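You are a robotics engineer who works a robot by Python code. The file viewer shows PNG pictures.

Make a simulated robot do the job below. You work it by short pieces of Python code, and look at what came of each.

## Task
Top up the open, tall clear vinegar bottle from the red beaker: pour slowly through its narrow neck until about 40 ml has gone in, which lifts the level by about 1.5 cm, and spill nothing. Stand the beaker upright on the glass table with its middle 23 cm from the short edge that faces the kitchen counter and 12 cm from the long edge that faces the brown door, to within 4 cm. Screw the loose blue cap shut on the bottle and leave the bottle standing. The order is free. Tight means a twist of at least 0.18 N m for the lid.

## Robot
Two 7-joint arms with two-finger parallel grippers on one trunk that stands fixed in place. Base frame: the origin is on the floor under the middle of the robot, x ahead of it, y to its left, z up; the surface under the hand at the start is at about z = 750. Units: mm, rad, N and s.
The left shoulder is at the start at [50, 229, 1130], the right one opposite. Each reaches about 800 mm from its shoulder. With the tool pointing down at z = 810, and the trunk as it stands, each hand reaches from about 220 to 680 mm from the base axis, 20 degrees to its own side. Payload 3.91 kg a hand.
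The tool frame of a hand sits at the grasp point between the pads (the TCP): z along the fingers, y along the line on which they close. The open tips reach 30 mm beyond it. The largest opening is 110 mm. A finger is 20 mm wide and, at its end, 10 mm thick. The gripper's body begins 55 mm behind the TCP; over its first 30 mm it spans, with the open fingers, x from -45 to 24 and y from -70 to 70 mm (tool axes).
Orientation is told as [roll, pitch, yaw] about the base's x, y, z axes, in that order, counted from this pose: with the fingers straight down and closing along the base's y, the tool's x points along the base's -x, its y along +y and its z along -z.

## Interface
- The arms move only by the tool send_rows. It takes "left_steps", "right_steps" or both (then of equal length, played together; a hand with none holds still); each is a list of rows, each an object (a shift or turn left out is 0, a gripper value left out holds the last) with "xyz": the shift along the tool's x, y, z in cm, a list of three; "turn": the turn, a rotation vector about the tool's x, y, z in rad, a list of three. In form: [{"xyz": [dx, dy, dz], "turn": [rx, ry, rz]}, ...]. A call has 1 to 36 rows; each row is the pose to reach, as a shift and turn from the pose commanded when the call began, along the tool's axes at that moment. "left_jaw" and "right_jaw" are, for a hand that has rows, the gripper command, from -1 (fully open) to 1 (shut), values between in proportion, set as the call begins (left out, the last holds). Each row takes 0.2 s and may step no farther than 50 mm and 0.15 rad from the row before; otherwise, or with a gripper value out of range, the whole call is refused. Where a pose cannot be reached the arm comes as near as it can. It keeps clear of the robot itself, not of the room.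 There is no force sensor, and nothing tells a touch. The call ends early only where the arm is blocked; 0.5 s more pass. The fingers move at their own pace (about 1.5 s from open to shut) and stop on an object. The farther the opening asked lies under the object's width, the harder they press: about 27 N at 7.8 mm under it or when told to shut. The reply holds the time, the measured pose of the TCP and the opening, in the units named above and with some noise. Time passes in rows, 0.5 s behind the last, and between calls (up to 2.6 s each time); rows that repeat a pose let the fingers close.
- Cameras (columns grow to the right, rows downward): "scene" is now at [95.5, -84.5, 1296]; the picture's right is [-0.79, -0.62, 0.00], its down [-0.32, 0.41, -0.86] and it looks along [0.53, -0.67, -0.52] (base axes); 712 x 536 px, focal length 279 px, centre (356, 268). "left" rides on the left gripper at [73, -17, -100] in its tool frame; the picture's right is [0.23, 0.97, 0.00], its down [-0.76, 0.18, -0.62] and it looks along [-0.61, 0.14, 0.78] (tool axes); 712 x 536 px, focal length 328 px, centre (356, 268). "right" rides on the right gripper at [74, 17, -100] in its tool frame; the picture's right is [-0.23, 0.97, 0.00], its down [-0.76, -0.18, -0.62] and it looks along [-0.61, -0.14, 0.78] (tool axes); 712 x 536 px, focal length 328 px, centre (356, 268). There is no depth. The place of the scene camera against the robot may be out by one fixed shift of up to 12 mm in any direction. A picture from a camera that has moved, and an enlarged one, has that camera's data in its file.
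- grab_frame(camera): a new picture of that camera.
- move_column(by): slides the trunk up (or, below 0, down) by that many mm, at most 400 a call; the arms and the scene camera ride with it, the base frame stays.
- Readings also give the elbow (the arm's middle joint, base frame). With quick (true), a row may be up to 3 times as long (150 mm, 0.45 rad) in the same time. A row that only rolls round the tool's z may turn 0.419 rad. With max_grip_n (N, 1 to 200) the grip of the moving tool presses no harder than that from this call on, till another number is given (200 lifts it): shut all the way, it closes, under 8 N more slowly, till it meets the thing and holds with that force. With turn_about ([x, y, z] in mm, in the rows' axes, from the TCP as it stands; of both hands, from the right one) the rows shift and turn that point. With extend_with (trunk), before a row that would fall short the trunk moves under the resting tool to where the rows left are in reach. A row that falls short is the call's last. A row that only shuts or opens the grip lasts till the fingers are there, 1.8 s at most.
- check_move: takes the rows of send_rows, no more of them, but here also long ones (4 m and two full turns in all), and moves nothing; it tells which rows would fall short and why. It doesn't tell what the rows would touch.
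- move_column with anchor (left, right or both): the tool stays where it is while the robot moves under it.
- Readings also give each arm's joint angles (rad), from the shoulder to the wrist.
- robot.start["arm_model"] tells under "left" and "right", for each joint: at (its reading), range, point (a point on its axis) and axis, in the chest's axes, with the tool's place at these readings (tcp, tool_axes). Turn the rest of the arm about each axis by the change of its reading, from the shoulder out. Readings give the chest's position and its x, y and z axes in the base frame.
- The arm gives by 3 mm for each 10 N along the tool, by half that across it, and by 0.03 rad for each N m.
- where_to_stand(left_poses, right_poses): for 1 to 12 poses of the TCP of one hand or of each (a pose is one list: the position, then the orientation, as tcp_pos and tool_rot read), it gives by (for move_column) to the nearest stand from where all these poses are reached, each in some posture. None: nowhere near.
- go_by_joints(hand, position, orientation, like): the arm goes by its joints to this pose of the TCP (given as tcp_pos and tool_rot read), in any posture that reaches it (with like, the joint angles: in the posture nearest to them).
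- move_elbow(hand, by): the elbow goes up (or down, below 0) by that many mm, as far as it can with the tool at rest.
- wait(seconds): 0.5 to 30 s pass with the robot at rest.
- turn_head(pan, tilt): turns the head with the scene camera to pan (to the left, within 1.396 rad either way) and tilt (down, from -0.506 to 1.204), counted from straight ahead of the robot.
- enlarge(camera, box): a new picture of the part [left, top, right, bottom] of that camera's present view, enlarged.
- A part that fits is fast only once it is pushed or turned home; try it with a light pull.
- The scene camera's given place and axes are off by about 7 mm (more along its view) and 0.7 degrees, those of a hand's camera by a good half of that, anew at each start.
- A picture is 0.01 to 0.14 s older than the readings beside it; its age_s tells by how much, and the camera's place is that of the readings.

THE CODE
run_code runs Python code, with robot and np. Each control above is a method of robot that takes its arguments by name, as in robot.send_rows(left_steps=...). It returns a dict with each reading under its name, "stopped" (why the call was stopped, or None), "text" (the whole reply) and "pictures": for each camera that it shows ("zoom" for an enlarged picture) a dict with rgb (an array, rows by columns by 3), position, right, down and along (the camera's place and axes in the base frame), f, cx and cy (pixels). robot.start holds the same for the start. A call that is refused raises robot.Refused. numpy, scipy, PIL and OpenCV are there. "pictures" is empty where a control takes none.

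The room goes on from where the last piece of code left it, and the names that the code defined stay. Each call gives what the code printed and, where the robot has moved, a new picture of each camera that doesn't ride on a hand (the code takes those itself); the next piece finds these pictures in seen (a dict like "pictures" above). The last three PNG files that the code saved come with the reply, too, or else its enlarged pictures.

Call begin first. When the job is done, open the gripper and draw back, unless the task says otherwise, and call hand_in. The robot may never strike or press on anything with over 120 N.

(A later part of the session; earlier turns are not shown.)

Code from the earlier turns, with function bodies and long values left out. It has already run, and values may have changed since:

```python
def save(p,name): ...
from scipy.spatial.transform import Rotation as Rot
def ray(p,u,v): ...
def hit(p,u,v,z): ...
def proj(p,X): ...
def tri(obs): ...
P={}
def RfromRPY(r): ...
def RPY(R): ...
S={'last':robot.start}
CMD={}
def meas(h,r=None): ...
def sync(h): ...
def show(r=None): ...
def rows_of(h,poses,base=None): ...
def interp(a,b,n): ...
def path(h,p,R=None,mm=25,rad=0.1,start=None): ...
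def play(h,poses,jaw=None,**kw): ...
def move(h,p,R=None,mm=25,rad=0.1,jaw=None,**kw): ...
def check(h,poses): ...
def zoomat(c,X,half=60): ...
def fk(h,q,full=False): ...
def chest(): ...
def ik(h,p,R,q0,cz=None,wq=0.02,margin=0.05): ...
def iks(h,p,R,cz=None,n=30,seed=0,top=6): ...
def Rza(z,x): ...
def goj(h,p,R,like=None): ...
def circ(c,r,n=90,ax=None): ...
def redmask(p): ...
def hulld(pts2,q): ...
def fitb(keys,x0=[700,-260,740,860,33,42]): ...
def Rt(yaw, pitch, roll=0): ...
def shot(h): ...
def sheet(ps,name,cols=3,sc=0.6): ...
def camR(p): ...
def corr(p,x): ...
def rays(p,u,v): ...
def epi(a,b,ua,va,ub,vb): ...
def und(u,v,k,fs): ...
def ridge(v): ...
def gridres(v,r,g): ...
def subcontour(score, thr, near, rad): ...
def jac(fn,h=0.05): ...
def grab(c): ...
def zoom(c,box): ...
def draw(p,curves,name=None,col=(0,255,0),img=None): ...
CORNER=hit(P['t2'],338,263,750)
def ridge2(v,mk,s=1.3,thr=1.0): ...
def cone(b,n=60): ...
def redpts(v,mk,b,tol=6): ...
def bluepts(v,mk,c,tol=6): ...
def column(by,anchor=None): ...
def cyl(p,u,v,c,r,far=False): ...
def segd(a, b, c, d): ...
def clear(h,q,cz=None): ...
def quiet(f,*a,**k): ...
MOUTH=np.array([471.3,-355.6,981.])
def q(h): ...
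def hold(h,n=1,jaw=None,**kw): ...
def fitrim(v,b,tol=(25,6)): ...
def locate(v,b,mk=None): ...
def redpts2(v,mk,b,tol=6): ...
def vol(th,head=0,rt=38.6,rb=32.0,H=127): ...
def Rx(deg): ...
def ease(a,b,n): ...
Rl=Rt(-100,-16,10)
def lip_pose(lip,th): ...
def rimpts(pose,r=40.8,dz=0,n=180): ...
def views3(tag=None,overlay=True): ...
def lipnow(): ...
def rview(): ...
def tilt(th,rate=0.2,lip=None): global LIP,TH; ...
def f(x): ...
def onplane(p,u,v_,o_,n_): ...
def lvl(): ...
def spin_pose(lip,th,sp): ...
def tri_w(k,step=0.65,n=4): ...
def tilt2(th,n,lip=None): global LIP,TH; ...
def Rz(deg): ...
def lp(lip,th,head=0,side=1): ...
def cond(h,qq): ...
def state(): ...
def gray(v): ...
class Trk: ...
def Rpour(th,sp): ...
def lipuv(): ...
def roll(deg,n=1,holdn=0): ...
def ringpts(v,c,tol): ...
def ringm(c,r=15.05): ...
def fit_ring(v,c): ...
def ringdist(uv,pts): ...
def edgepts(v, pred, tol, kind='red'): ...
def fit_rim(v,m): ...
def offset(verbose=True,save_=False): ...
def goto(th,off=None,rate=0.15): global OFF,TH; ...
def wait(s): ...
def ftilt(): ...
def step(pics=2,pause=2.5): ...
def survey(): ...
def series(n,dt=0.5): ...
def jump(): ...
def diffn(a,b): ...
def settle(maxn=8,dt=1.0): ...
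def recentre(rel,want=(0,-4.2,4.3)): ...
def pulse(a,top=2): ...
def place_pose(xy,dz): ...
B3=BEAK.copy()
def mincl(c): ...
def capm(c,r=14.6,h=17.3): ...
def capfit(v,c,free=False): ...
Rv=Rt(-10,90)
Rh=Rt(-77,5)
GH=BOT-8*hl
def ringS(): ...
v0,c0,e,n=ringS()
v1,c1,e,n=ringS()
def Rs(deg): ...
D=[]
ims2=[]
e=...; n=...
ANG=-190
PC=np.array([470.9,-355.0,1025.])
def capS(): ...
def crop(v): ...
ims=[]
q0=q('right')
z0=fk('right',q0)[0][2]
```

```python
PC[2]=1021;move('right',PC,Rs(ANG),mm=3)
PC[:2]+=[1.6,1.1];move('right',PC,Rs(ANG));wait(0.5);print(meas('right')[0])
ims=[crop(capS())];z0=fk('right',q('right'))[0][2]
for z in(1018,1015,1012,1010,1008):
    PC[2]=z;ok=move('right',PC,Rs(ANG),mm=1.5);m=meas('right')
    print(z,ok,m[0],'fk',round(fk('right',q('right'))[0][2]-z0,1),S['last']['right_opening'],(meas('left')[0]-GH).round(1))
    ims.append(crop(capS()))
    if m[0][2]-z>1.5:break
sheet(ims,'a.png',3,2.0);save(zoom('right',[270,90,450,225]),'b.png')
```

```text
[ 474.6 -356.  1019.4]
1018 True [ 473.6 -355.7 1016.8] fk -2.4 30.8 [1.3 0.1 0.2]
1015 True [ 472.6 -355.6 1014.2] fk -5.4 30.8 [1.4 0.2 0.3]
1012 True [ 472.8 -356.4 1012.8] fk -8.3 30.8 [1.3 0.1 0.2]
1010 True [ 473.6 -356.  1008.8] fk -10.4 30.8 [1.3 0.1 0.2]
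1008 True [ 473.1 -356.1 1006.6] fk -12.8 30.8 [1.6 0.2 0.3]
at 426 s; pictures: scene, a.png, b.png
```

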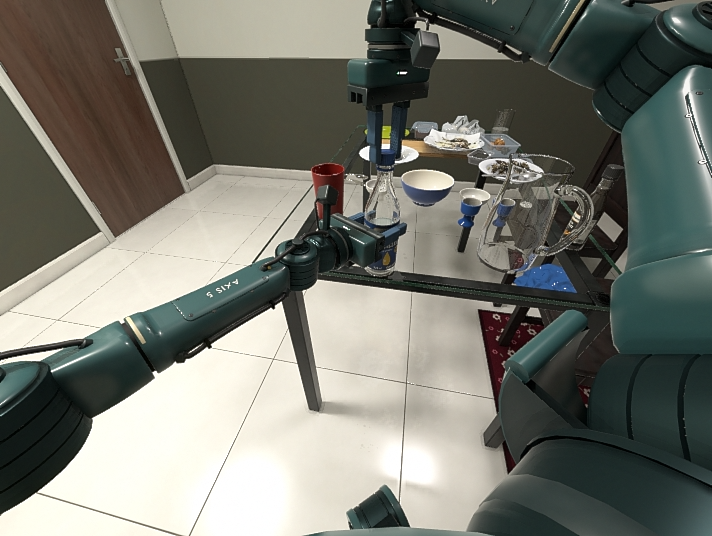

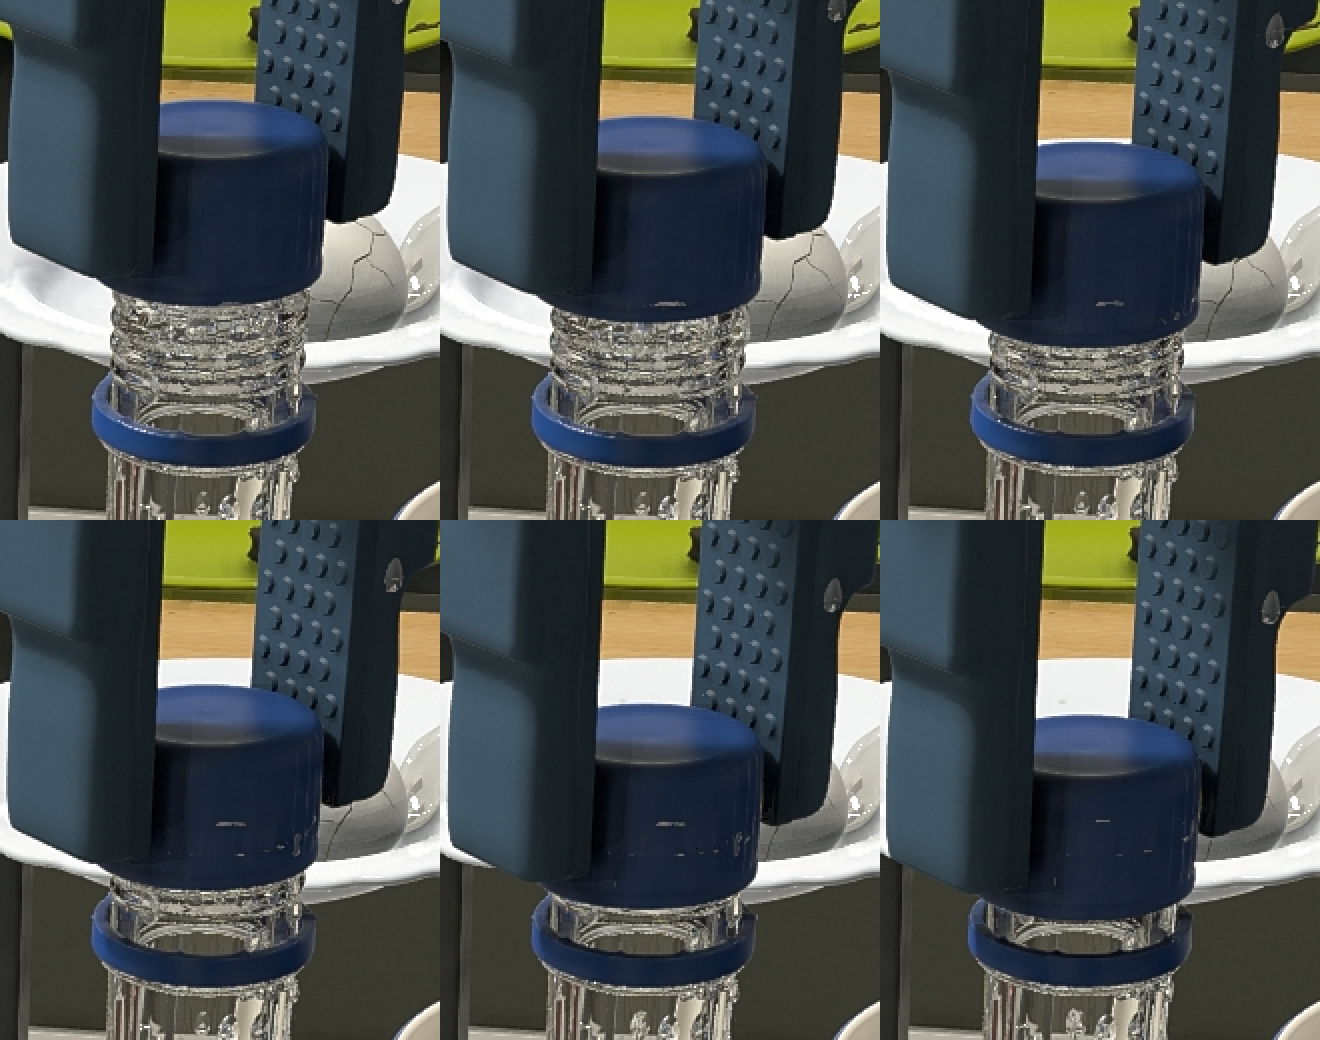

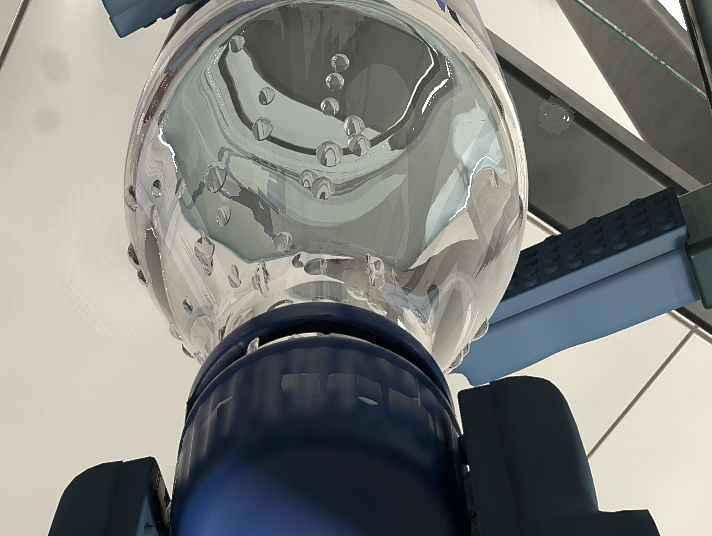

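```python
ims=[]
for z in(1006.5,1005,1003.5,1002):
    PC[2]=z;ok=move('right',PC,Rs(ANG),mm=1.5);m=meas('right');fz=fk('right',q('right'))[0][2]-z0
    print(z,ok,m[0],'fk',round(fz,1),S['last']['right_opening'],(meas('left')[0]-GH).round(1))
    ims.append(crop(capS()))
    if fz-(z-1021)>1.8:break
sheet(ims,'a.png',4,1.6)
```

```text
1006.5 True [ 472.3 -355.9 1006.5] fk -13.7 30.5 [-0.  -0.5  0.4]
1005 True [ 472.  -355.8 1006.5] fk -13.6 30.5 [-0.1 -0.5  0.4]
at 427 s; pictures: scene, a.png
```

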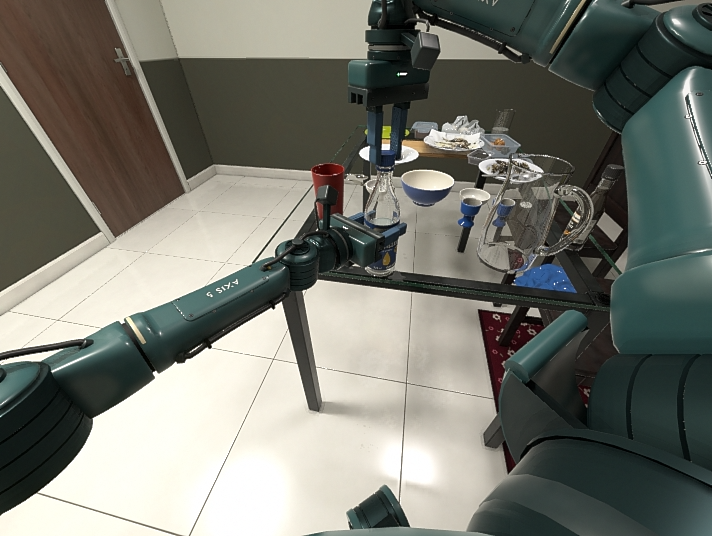

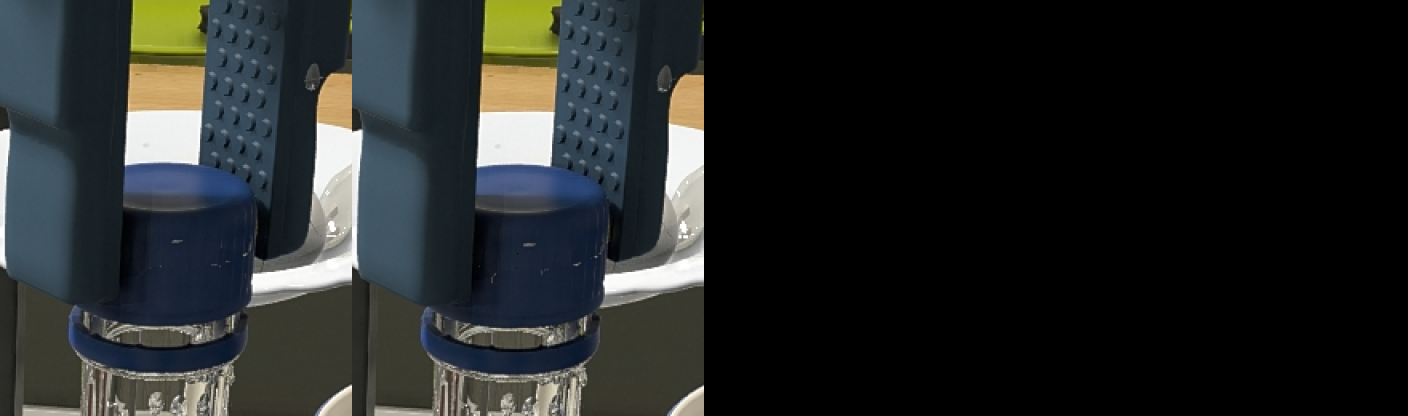

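```python
oc=np.array([1.0,-0.3,0]);AX=PC+Rs(ANG)@oc;AX[2]=1005.2;A0=ANG
def sp_pose(a,pitch=3.0):
    p=AX-Rs(a)@oc;p[2]=AX[2]-pitch*(a-A0)/360;return (p,Rs(a))
RL0=meas('left')[1];RLq0=fk('left',q('left'))[1]
def twist():
    m=meas('right');lag=Rot.from_matrix(CMD['right'][1]@m[1].T).as_rotvec()[2]
    lt=Rot.from_matrix(meas('left')[1]@RL0.T).as_rotvec()[2];lq=Rot.from_matrix(fk('left',q('left'))[1]@RLq0.T).as_rotvec()[2]
    return -lag,-lt,-lq
def turn(to,step=6):
    global ANG
    n=int(np.ceil(abs(to-ANG)/step));ok=play('right',[sp_pose(a) for a in ANG+(to-ANG)*np.arange(1,n+1)/n]);ANG=to
    tw=twist();m=meas('right')
    print('turned',ANG-A0,ok,'z',round(m[0][2],1),'cmd',round(CMD['right'][0][2],1),'fk',round(fk('right',q('right'))[0][2]-z0,1),'lagR %.4f leftYaw %.4f %.4f'%tw,'open',S['last']['right_opening'],'q7',q('right')[6],'q6',q('right')[5],'L',(meas('left')[0]-GH).round(1))
    return ok,tw
ims=[];ims2=[]
for k in range(6):
    ok,tw=turn(ANG+30);ims.append(crop(capS()));ims2.append(zoom('right',[290,150,410,240]))
    if not ok or tw[0]>0.02 or tw[1]>0.012:break
sheet(ims,'a.png',3,2.0);sheet(ims2,'b.png',3,0.65)
```

```text
turned 30 True z 1006.2 cmd 1005.0 fk -13.1 lagR 0.0056 leftYaw 0.0019 0.0007 open 30.5 q7 -2.162 q6 1.847 L [-0.  -0.3  0.4]
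turned 60 True z 1006.3 cmd 1004.7 fk -14.7 lagR -0.0028 leftYaw -0.0001 0.0021 open 30.5 q7 -1.639 q6 1.826 L [ 0.1 -0.3  0.4]
turned 90 True z 1005.9 cmd 1004.4 fk -14.1 lagR -0.0002 leftYaw 0.0030 0.0003 open 30.5 q7 -1.126 q6 1.806 L [-0.  -0.4  0.4]
turned 120 True z 1005.6 cmd 1004.2 fk -15.1 lagR -0.0016 leftYaw 0.0028 0.0003 open 30.4 q7 -0.613 q6 1.785 L [ 0.3 -0.6  0.4]
turned 150 True z 1004.1 cmd 1004.0 fk -13.9 lagR 0.0000 leftYaw 0.0029 0.0007 open 30.5 q7 -0.103 q6 1.761 L [ 0.2 -0.7  0.4]
turned 180 True z 1003.6 cmd 1003.7 fk -15.0 lagR -0.0026 leftYaw 0.0039 0.0007 open 30.3 q7 0.421 q6 1.745 L [ 0.1 -0.7  0.4]
at 436 s; pictures: scene, a.png, b.png
```

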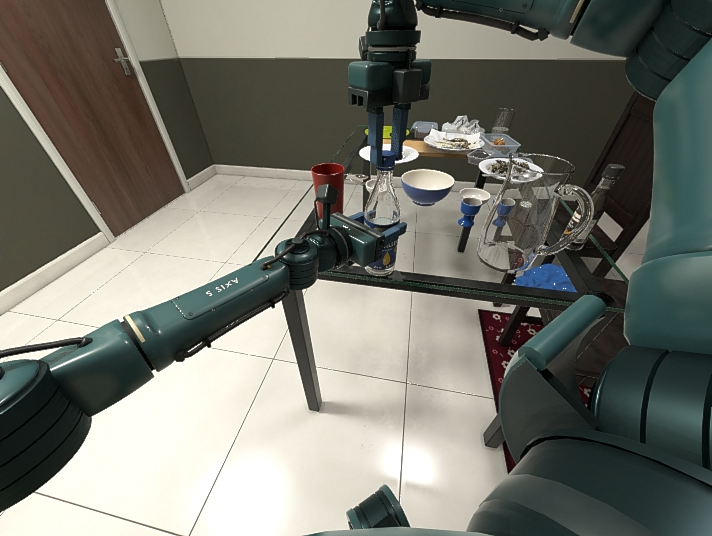

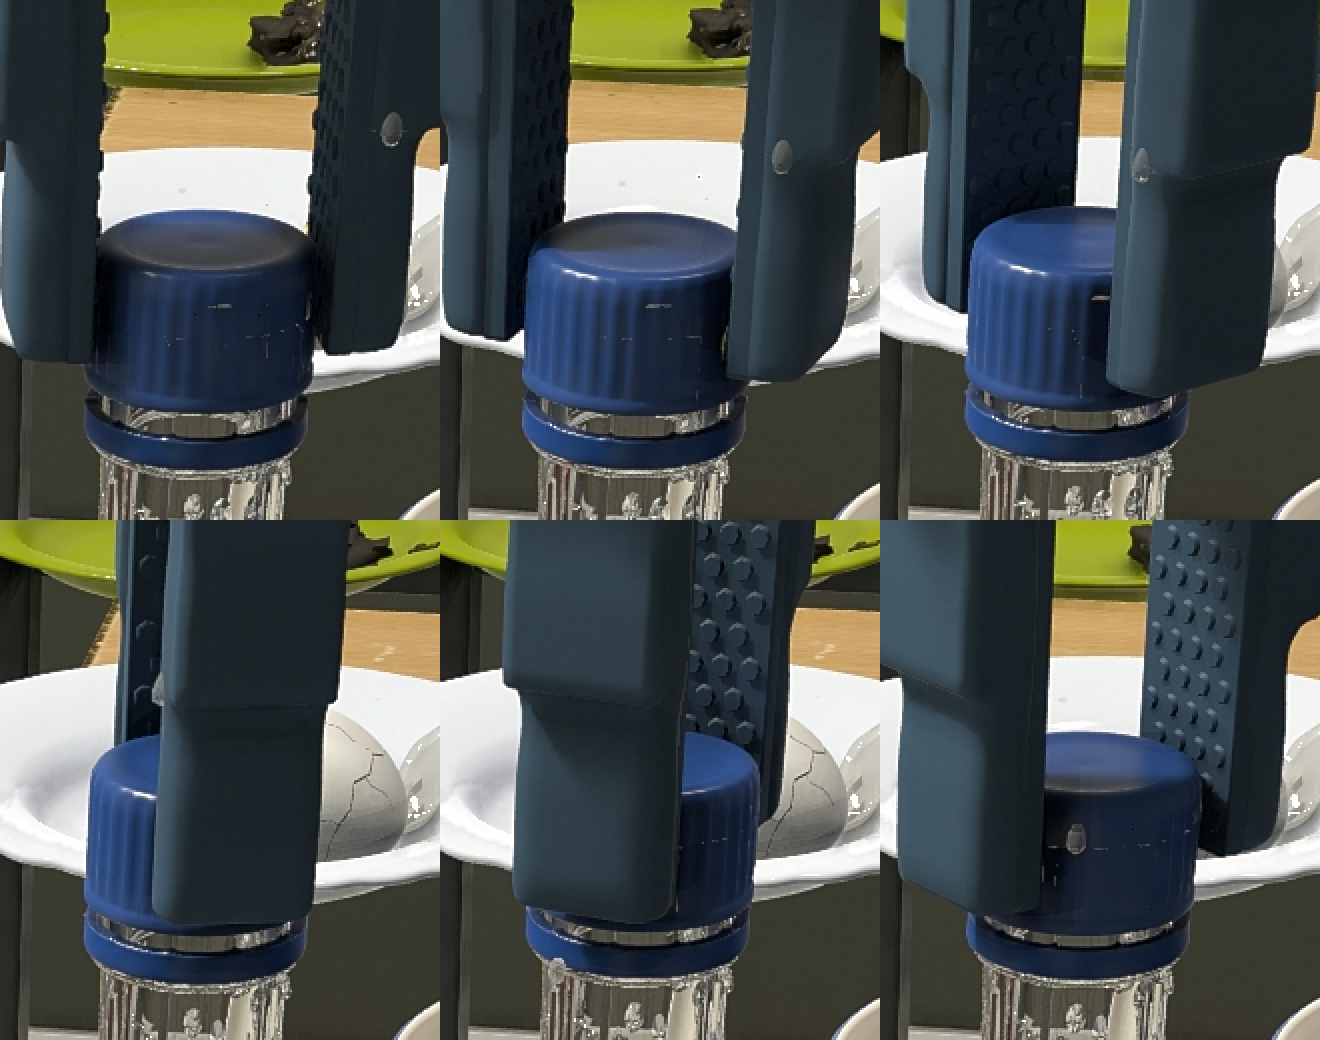

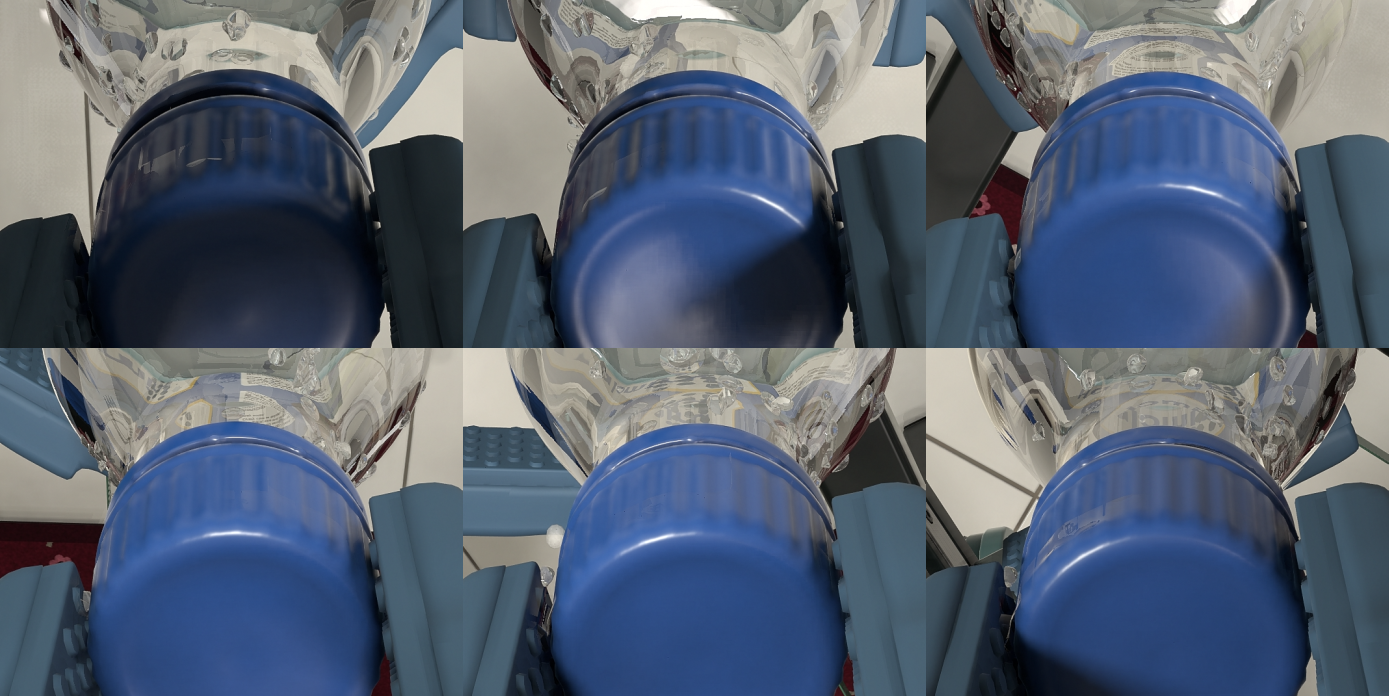

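```python
ims=[];ims2=[]
for k in range(7):
    ok,tw=turn(ANG+20,5);ims.append(crop(capS()));ims2.append(zoom('right',[290,150,410,240]))
    if not ok or tw[0]>0.016 or tw[1]>0.012 or q('right')[6]>2.6:break
sheet(ims,'a.png',4,1.6);sheet(ims2,'b.png',4,0.55)
```

```text
turned 200 True z 1003.0 cmd 1003.5 fk -15.5 lagR -0.0015 leftYaw 0.0048 0.0022 open 30.3 q7 0.757 q6 1.723 L [ 0.3 -0.5  0.4]
turned 220 True z 1002.7 cmd 1003.4 fk -16.0 lagR 0.0005 leftYaw 0.0029 0.0027 open 30.3 q7 1.105 q6 1.726 L [ 0.2 -0.6  0.4]
turned 240 True z 1003.9 cmd 1003.2 fk -15.9 lagR -0.0024 leftYaw 0.0010 0.0010 open 30.3 q7 1.456 q6 1.71 L [-0.2 -0.3  0.4]
turned 260 True z 1002.9 cmd 1003.0 fk -15.7 lagR 0.0066 leftYaw 0.0079 0.0083 open 30.8 q7 1.799 q6 1.723 L [ 0.1 -0.1  0.4]
turned 280 True z 1003.1 cmd 1002.9 fk -16.2 lagR 0.0127 leftYaw 0.0139 0.0119 open 30.8 q7 2.135 q6 1.707 L [0.1 0.  0.5]
at 442 s; pictures: scene, a.png, b.png
```

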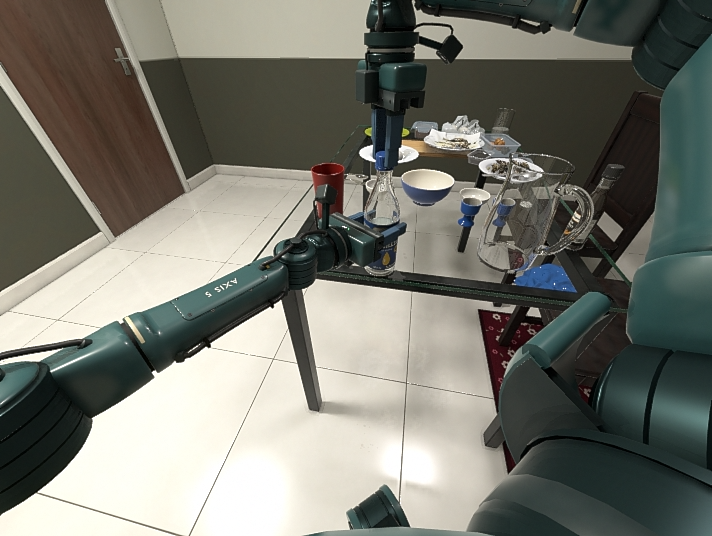

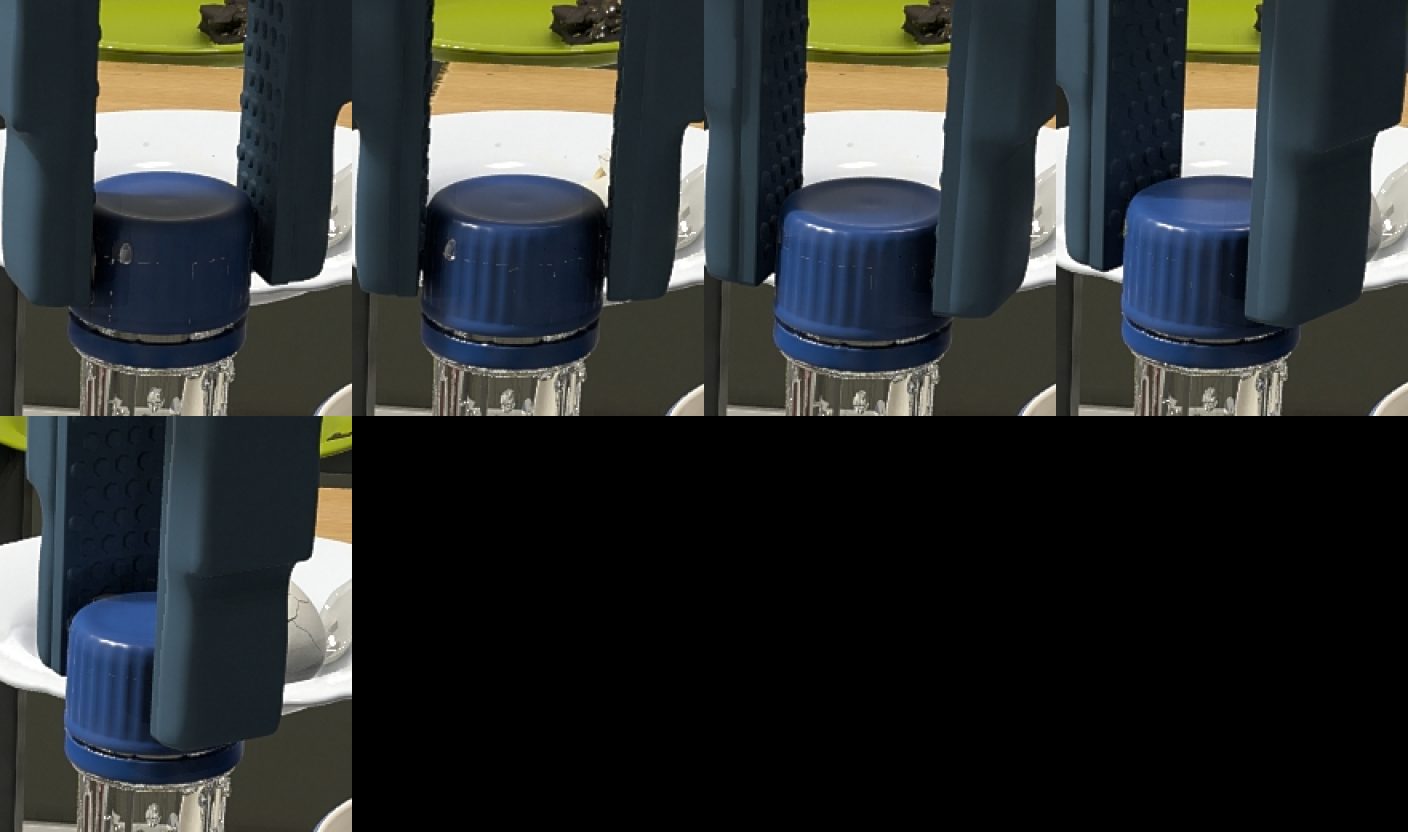

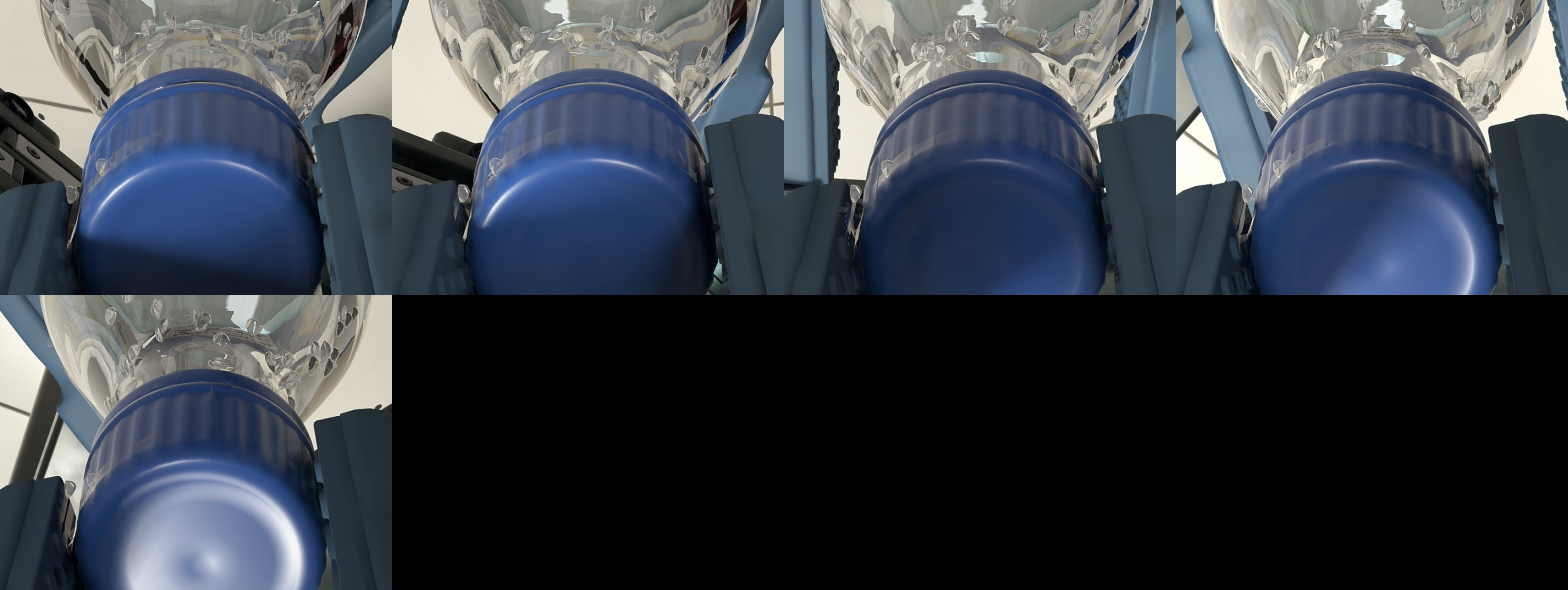

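```python
l0=grab('left');ims2=[zoom('right',[290,150,410,240])]
for k in range(3):
    ok,tw=turn(ANG+5,2.5);ims2.append(zoom('right',[290,150,410,240]))
sheet(ims2,'b.png',2,1.0);sheet([l0,grab('left')],'a.png',2,1.0)
```

```text
turned 285 True z 1003.0 cmd 1002.8 fk -16.4 lagR 0.0050 leftYaw 0.0098 0.0107 open 30.9 q7 2.225 q6 1.705 L [0.2 0.  0.5]
turned 290 True z 1002.9 cmd 1002.8 fk -16.3 lagR 0.0093 leftYaw 0.0109 0.0106 open 31.2 q7 2.304 q6 1.7 L [ 0.2 -0.3  0.4]
turned 295 True z 1002.8 cmd 1002.7 fk -16.5 lagR 0.0125 leftYaw 0.0109 0.0112 open 30.9 q7 2.388 q6 1.696 L [ 0.1 -0.5  0.4]
at 445 s; pictures: scene, b.png, a.png
```

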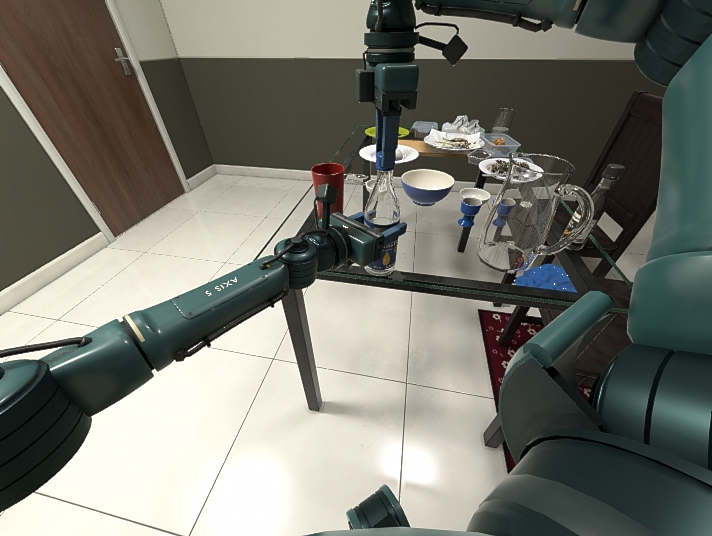

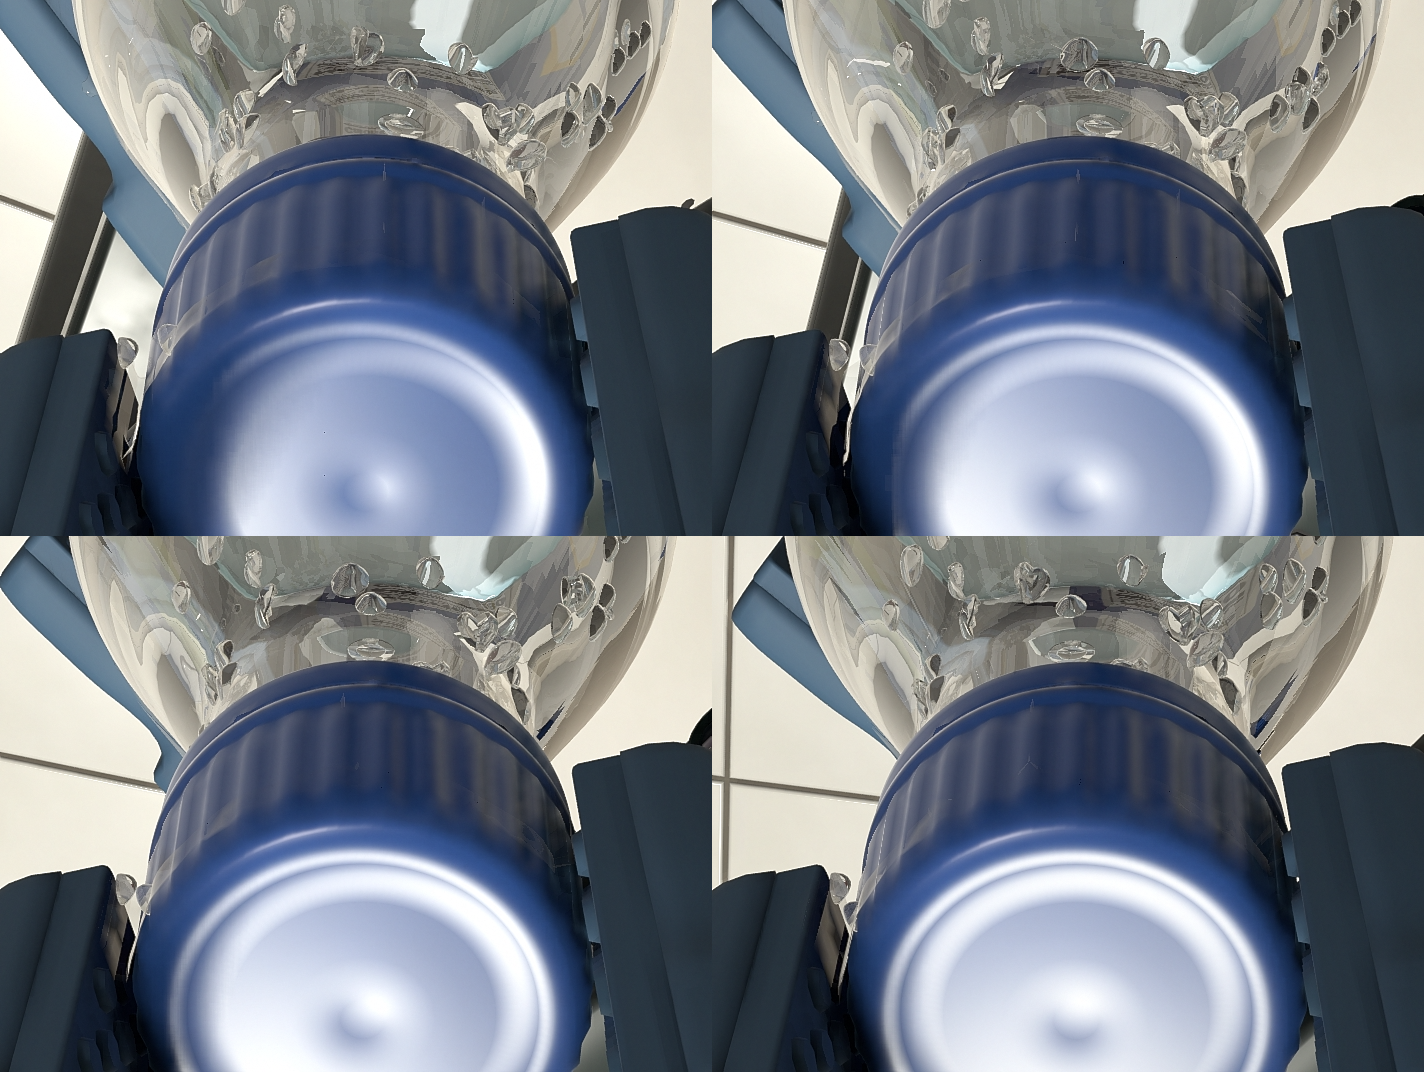

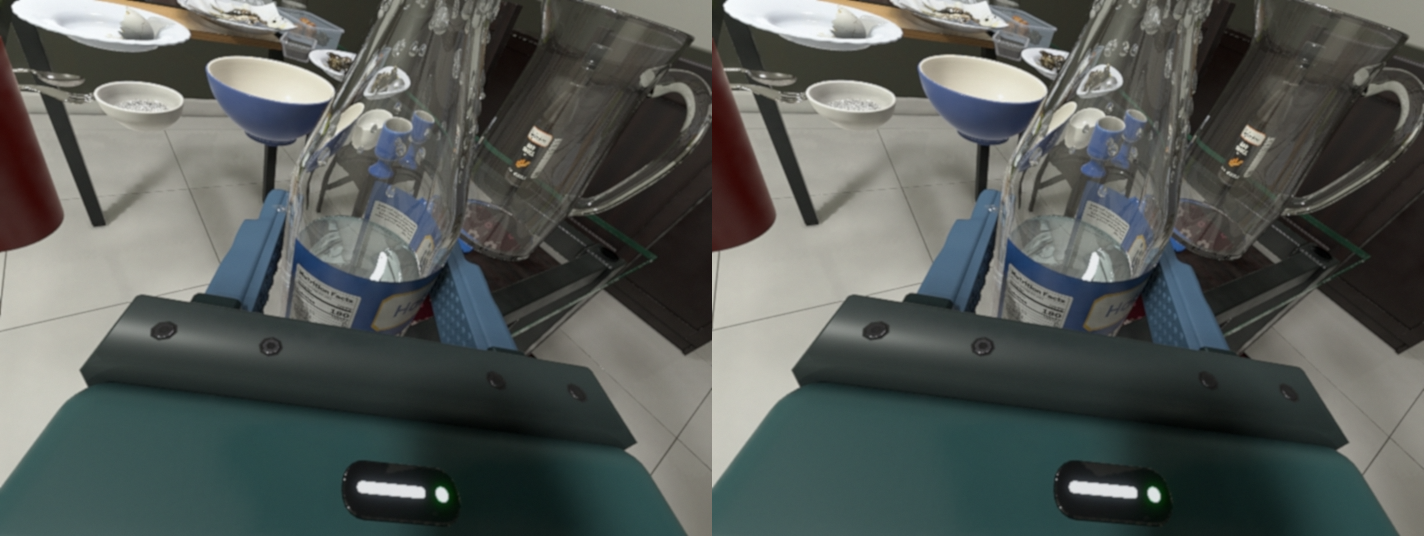

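```python
hold('right',3,jaw=1-2*60/110,max_grip_n=200);print('after release',np.round(twist(),4),S['last']['right_opening'])
move('right',CMD['right'][0]+[0,0,65],mm=10)
v0,c0,e,n=ringS()
hold('left',3,jaw=1-2*72/110);hold('left',2,jaw=-1);print(S['last']['left_opening'])
p0=CMD['left'][0].copy()
move('left',p0-Rh[:,2]*40,Rh,mm=10);move('left',p0-Rh[:,2]*150,Rh,mm=20)
v1=capS();sheet([v0,v1],'a.png',2,1.0);show()
```

```text
after release [-0.0005 -0.001   0.0002] 59.8
109.5
t 452.8 stopped None chest [0.7, -1.1, 983.5]
  left [435.1, -202.6, 871.7] [-0.022, 1.48, 1.778] open 109.5 q [1.398, 0.22, -1.677, 1.7, -0.358, -0.159, -1.384] elb [352.4, 276.5, 928.7]
  right [472.6, -355.3, 1066.7] [-0.001, 0.004, 1.134] open 59.8 q [2.52, 0.763, -2.239, 1.243, -0.991, 1.841, 2.339] elb [198.6, -429.4, 1166.3]
at 453 s; pictures: scene, a.png
```

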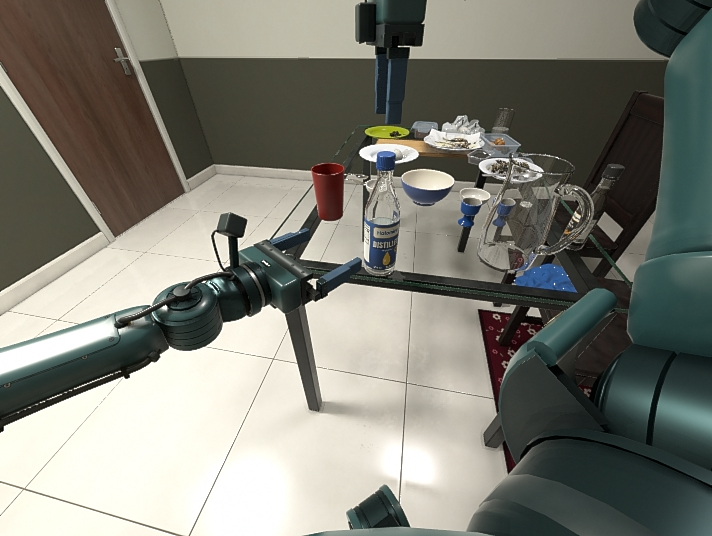

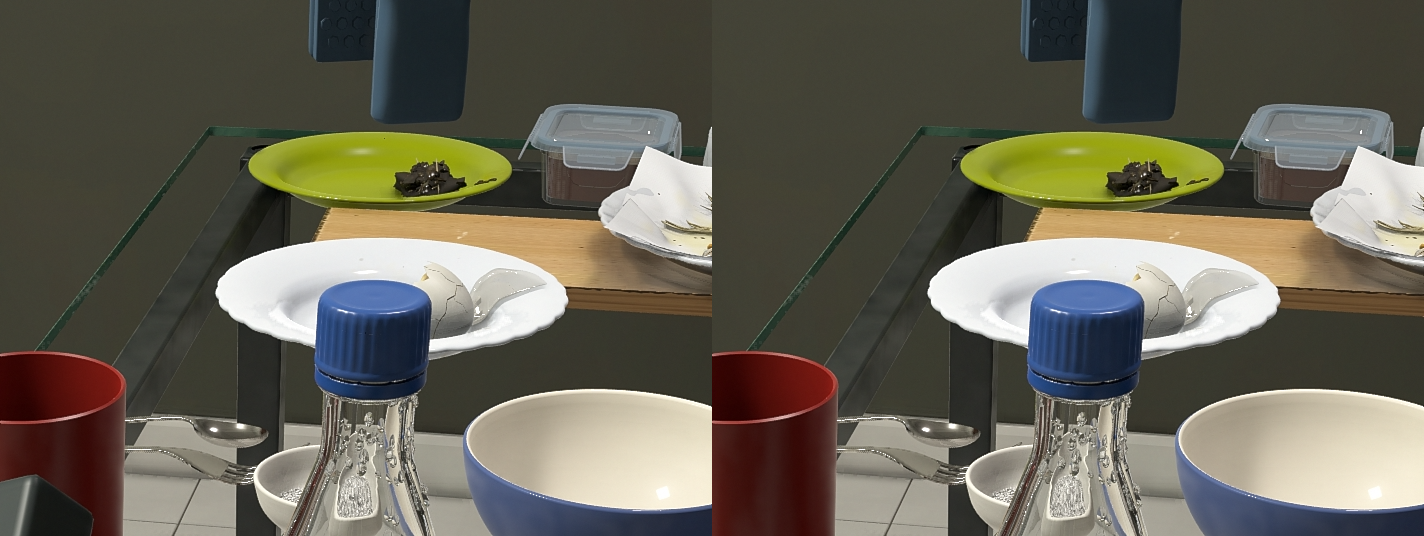

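```python
move('left',[470,-150,880],Rt(-88,-5,5));move('left',[540,-190,875],Rl);wait(1.0)
a=zoomat('left',[471,-356,850],45);P['lvE']=a;b=zoomat('left',[471,-356,780],70);sheet([a,b],'a.png',2,1.0)
move('left',[480,-60,930],Rt(-85,0,0));move('left',[470,170,980],Rt(-45,10,0))
move('right',CMD['right'][0],Rs(0),rad=0.14,jaw=-1)
pa=path('right',[520,-370,1140],Rt(-30,45));r=check('right',pa)
if 'every row' in r['text']:play('right',pa)
wait(1.0);v=grab('right');b4,e,n=locate(v,B3);d=b4[:2]-CORNER[:2]
print(b4[:2],e,n,'from short edge',d@[.7071,-.7071],'from long edge',d@[-.7071,-.7071])
edges=[CORNER+np.outer(np.arange(0,700,8),[.7071,-.7071,0]),CORNER+np.outer(np.arange(0,700,8),[-.7071,-.7071,0])]
draw(v,[cone(b4,120)]+edges,'b.png')
sheet([P['s1'],grab('scene')],'c.png',2,1.0);show()
```

```text
every row is in reach
[ 725.63217521 -381.62684358] 0.13 112 from short edge 232.4793027375466 from long edge 119.70380302930543
t 466.7 stopped None chest [0.0, 0.4, 984.5]
  left [469.3, 169.9, 979.3] [0.002, 1.4, 2.356] open 109.5 q [2.524, 1.208, -2.538, 2.255, -0.319, -0.096, -1.031] elb [133.3, 514.2, 1075.1]
  right [521.4, -369.8, 1138.7] [0.009, 0.784, 2.625] open 110.1 q [2.566, 0.873, -2.026, 1.548, -1.677, 1.557, 1.031] elb [173.5, -455.7, 1159.3]
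at 467 s; pictures: scene, a.png, b.png, c.png
```

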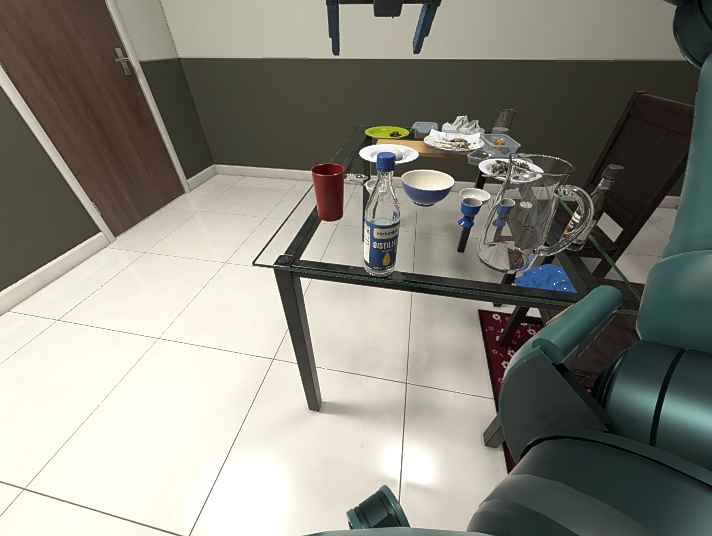

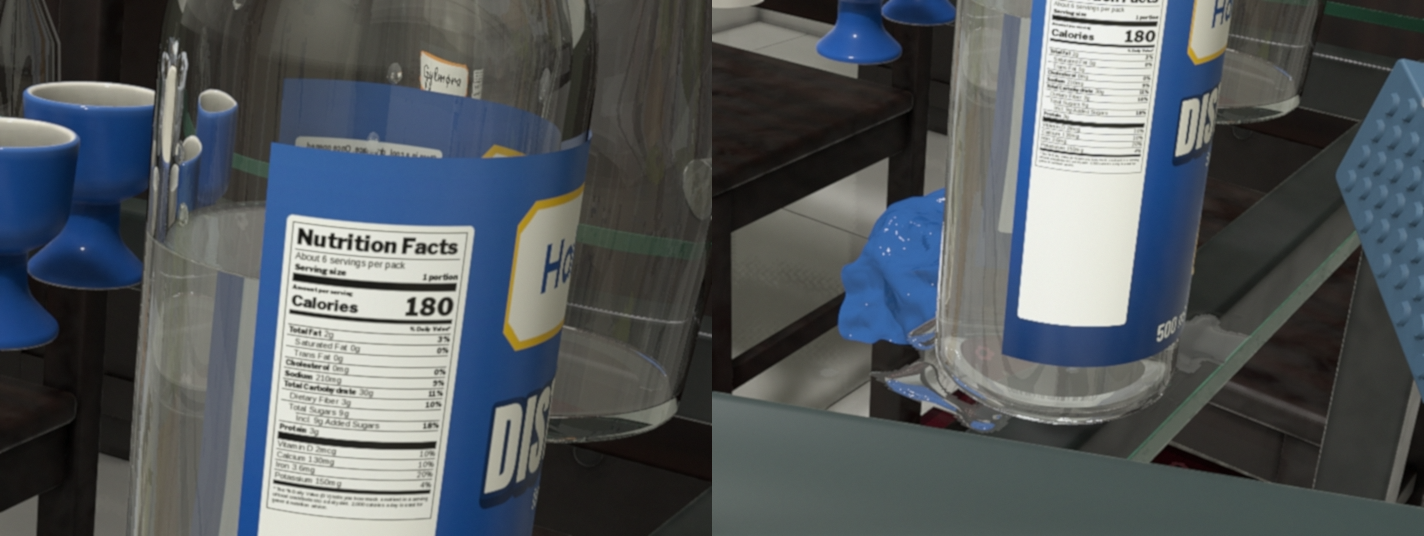

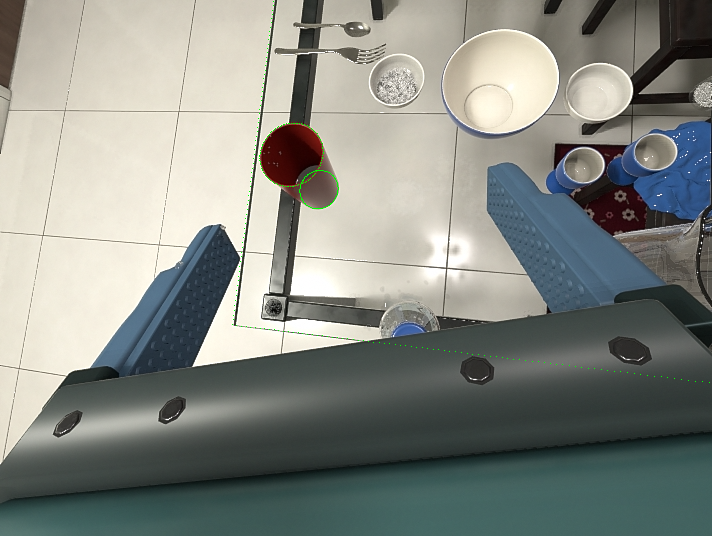

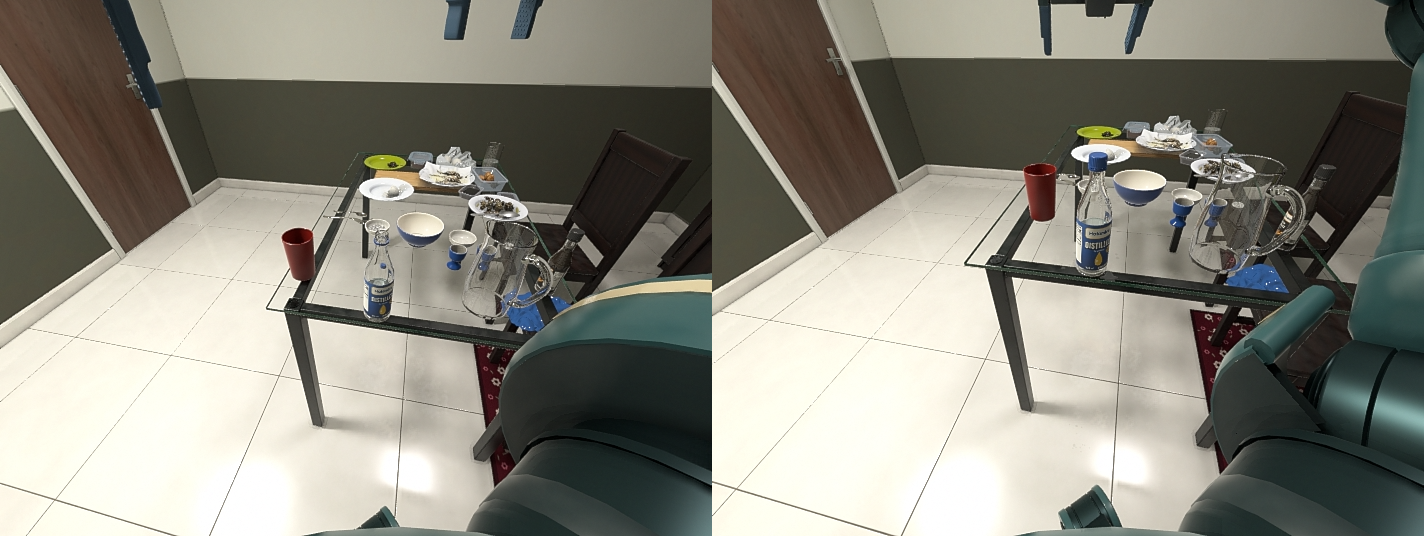

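Request:
hand_in()

```text
Handed in.
```

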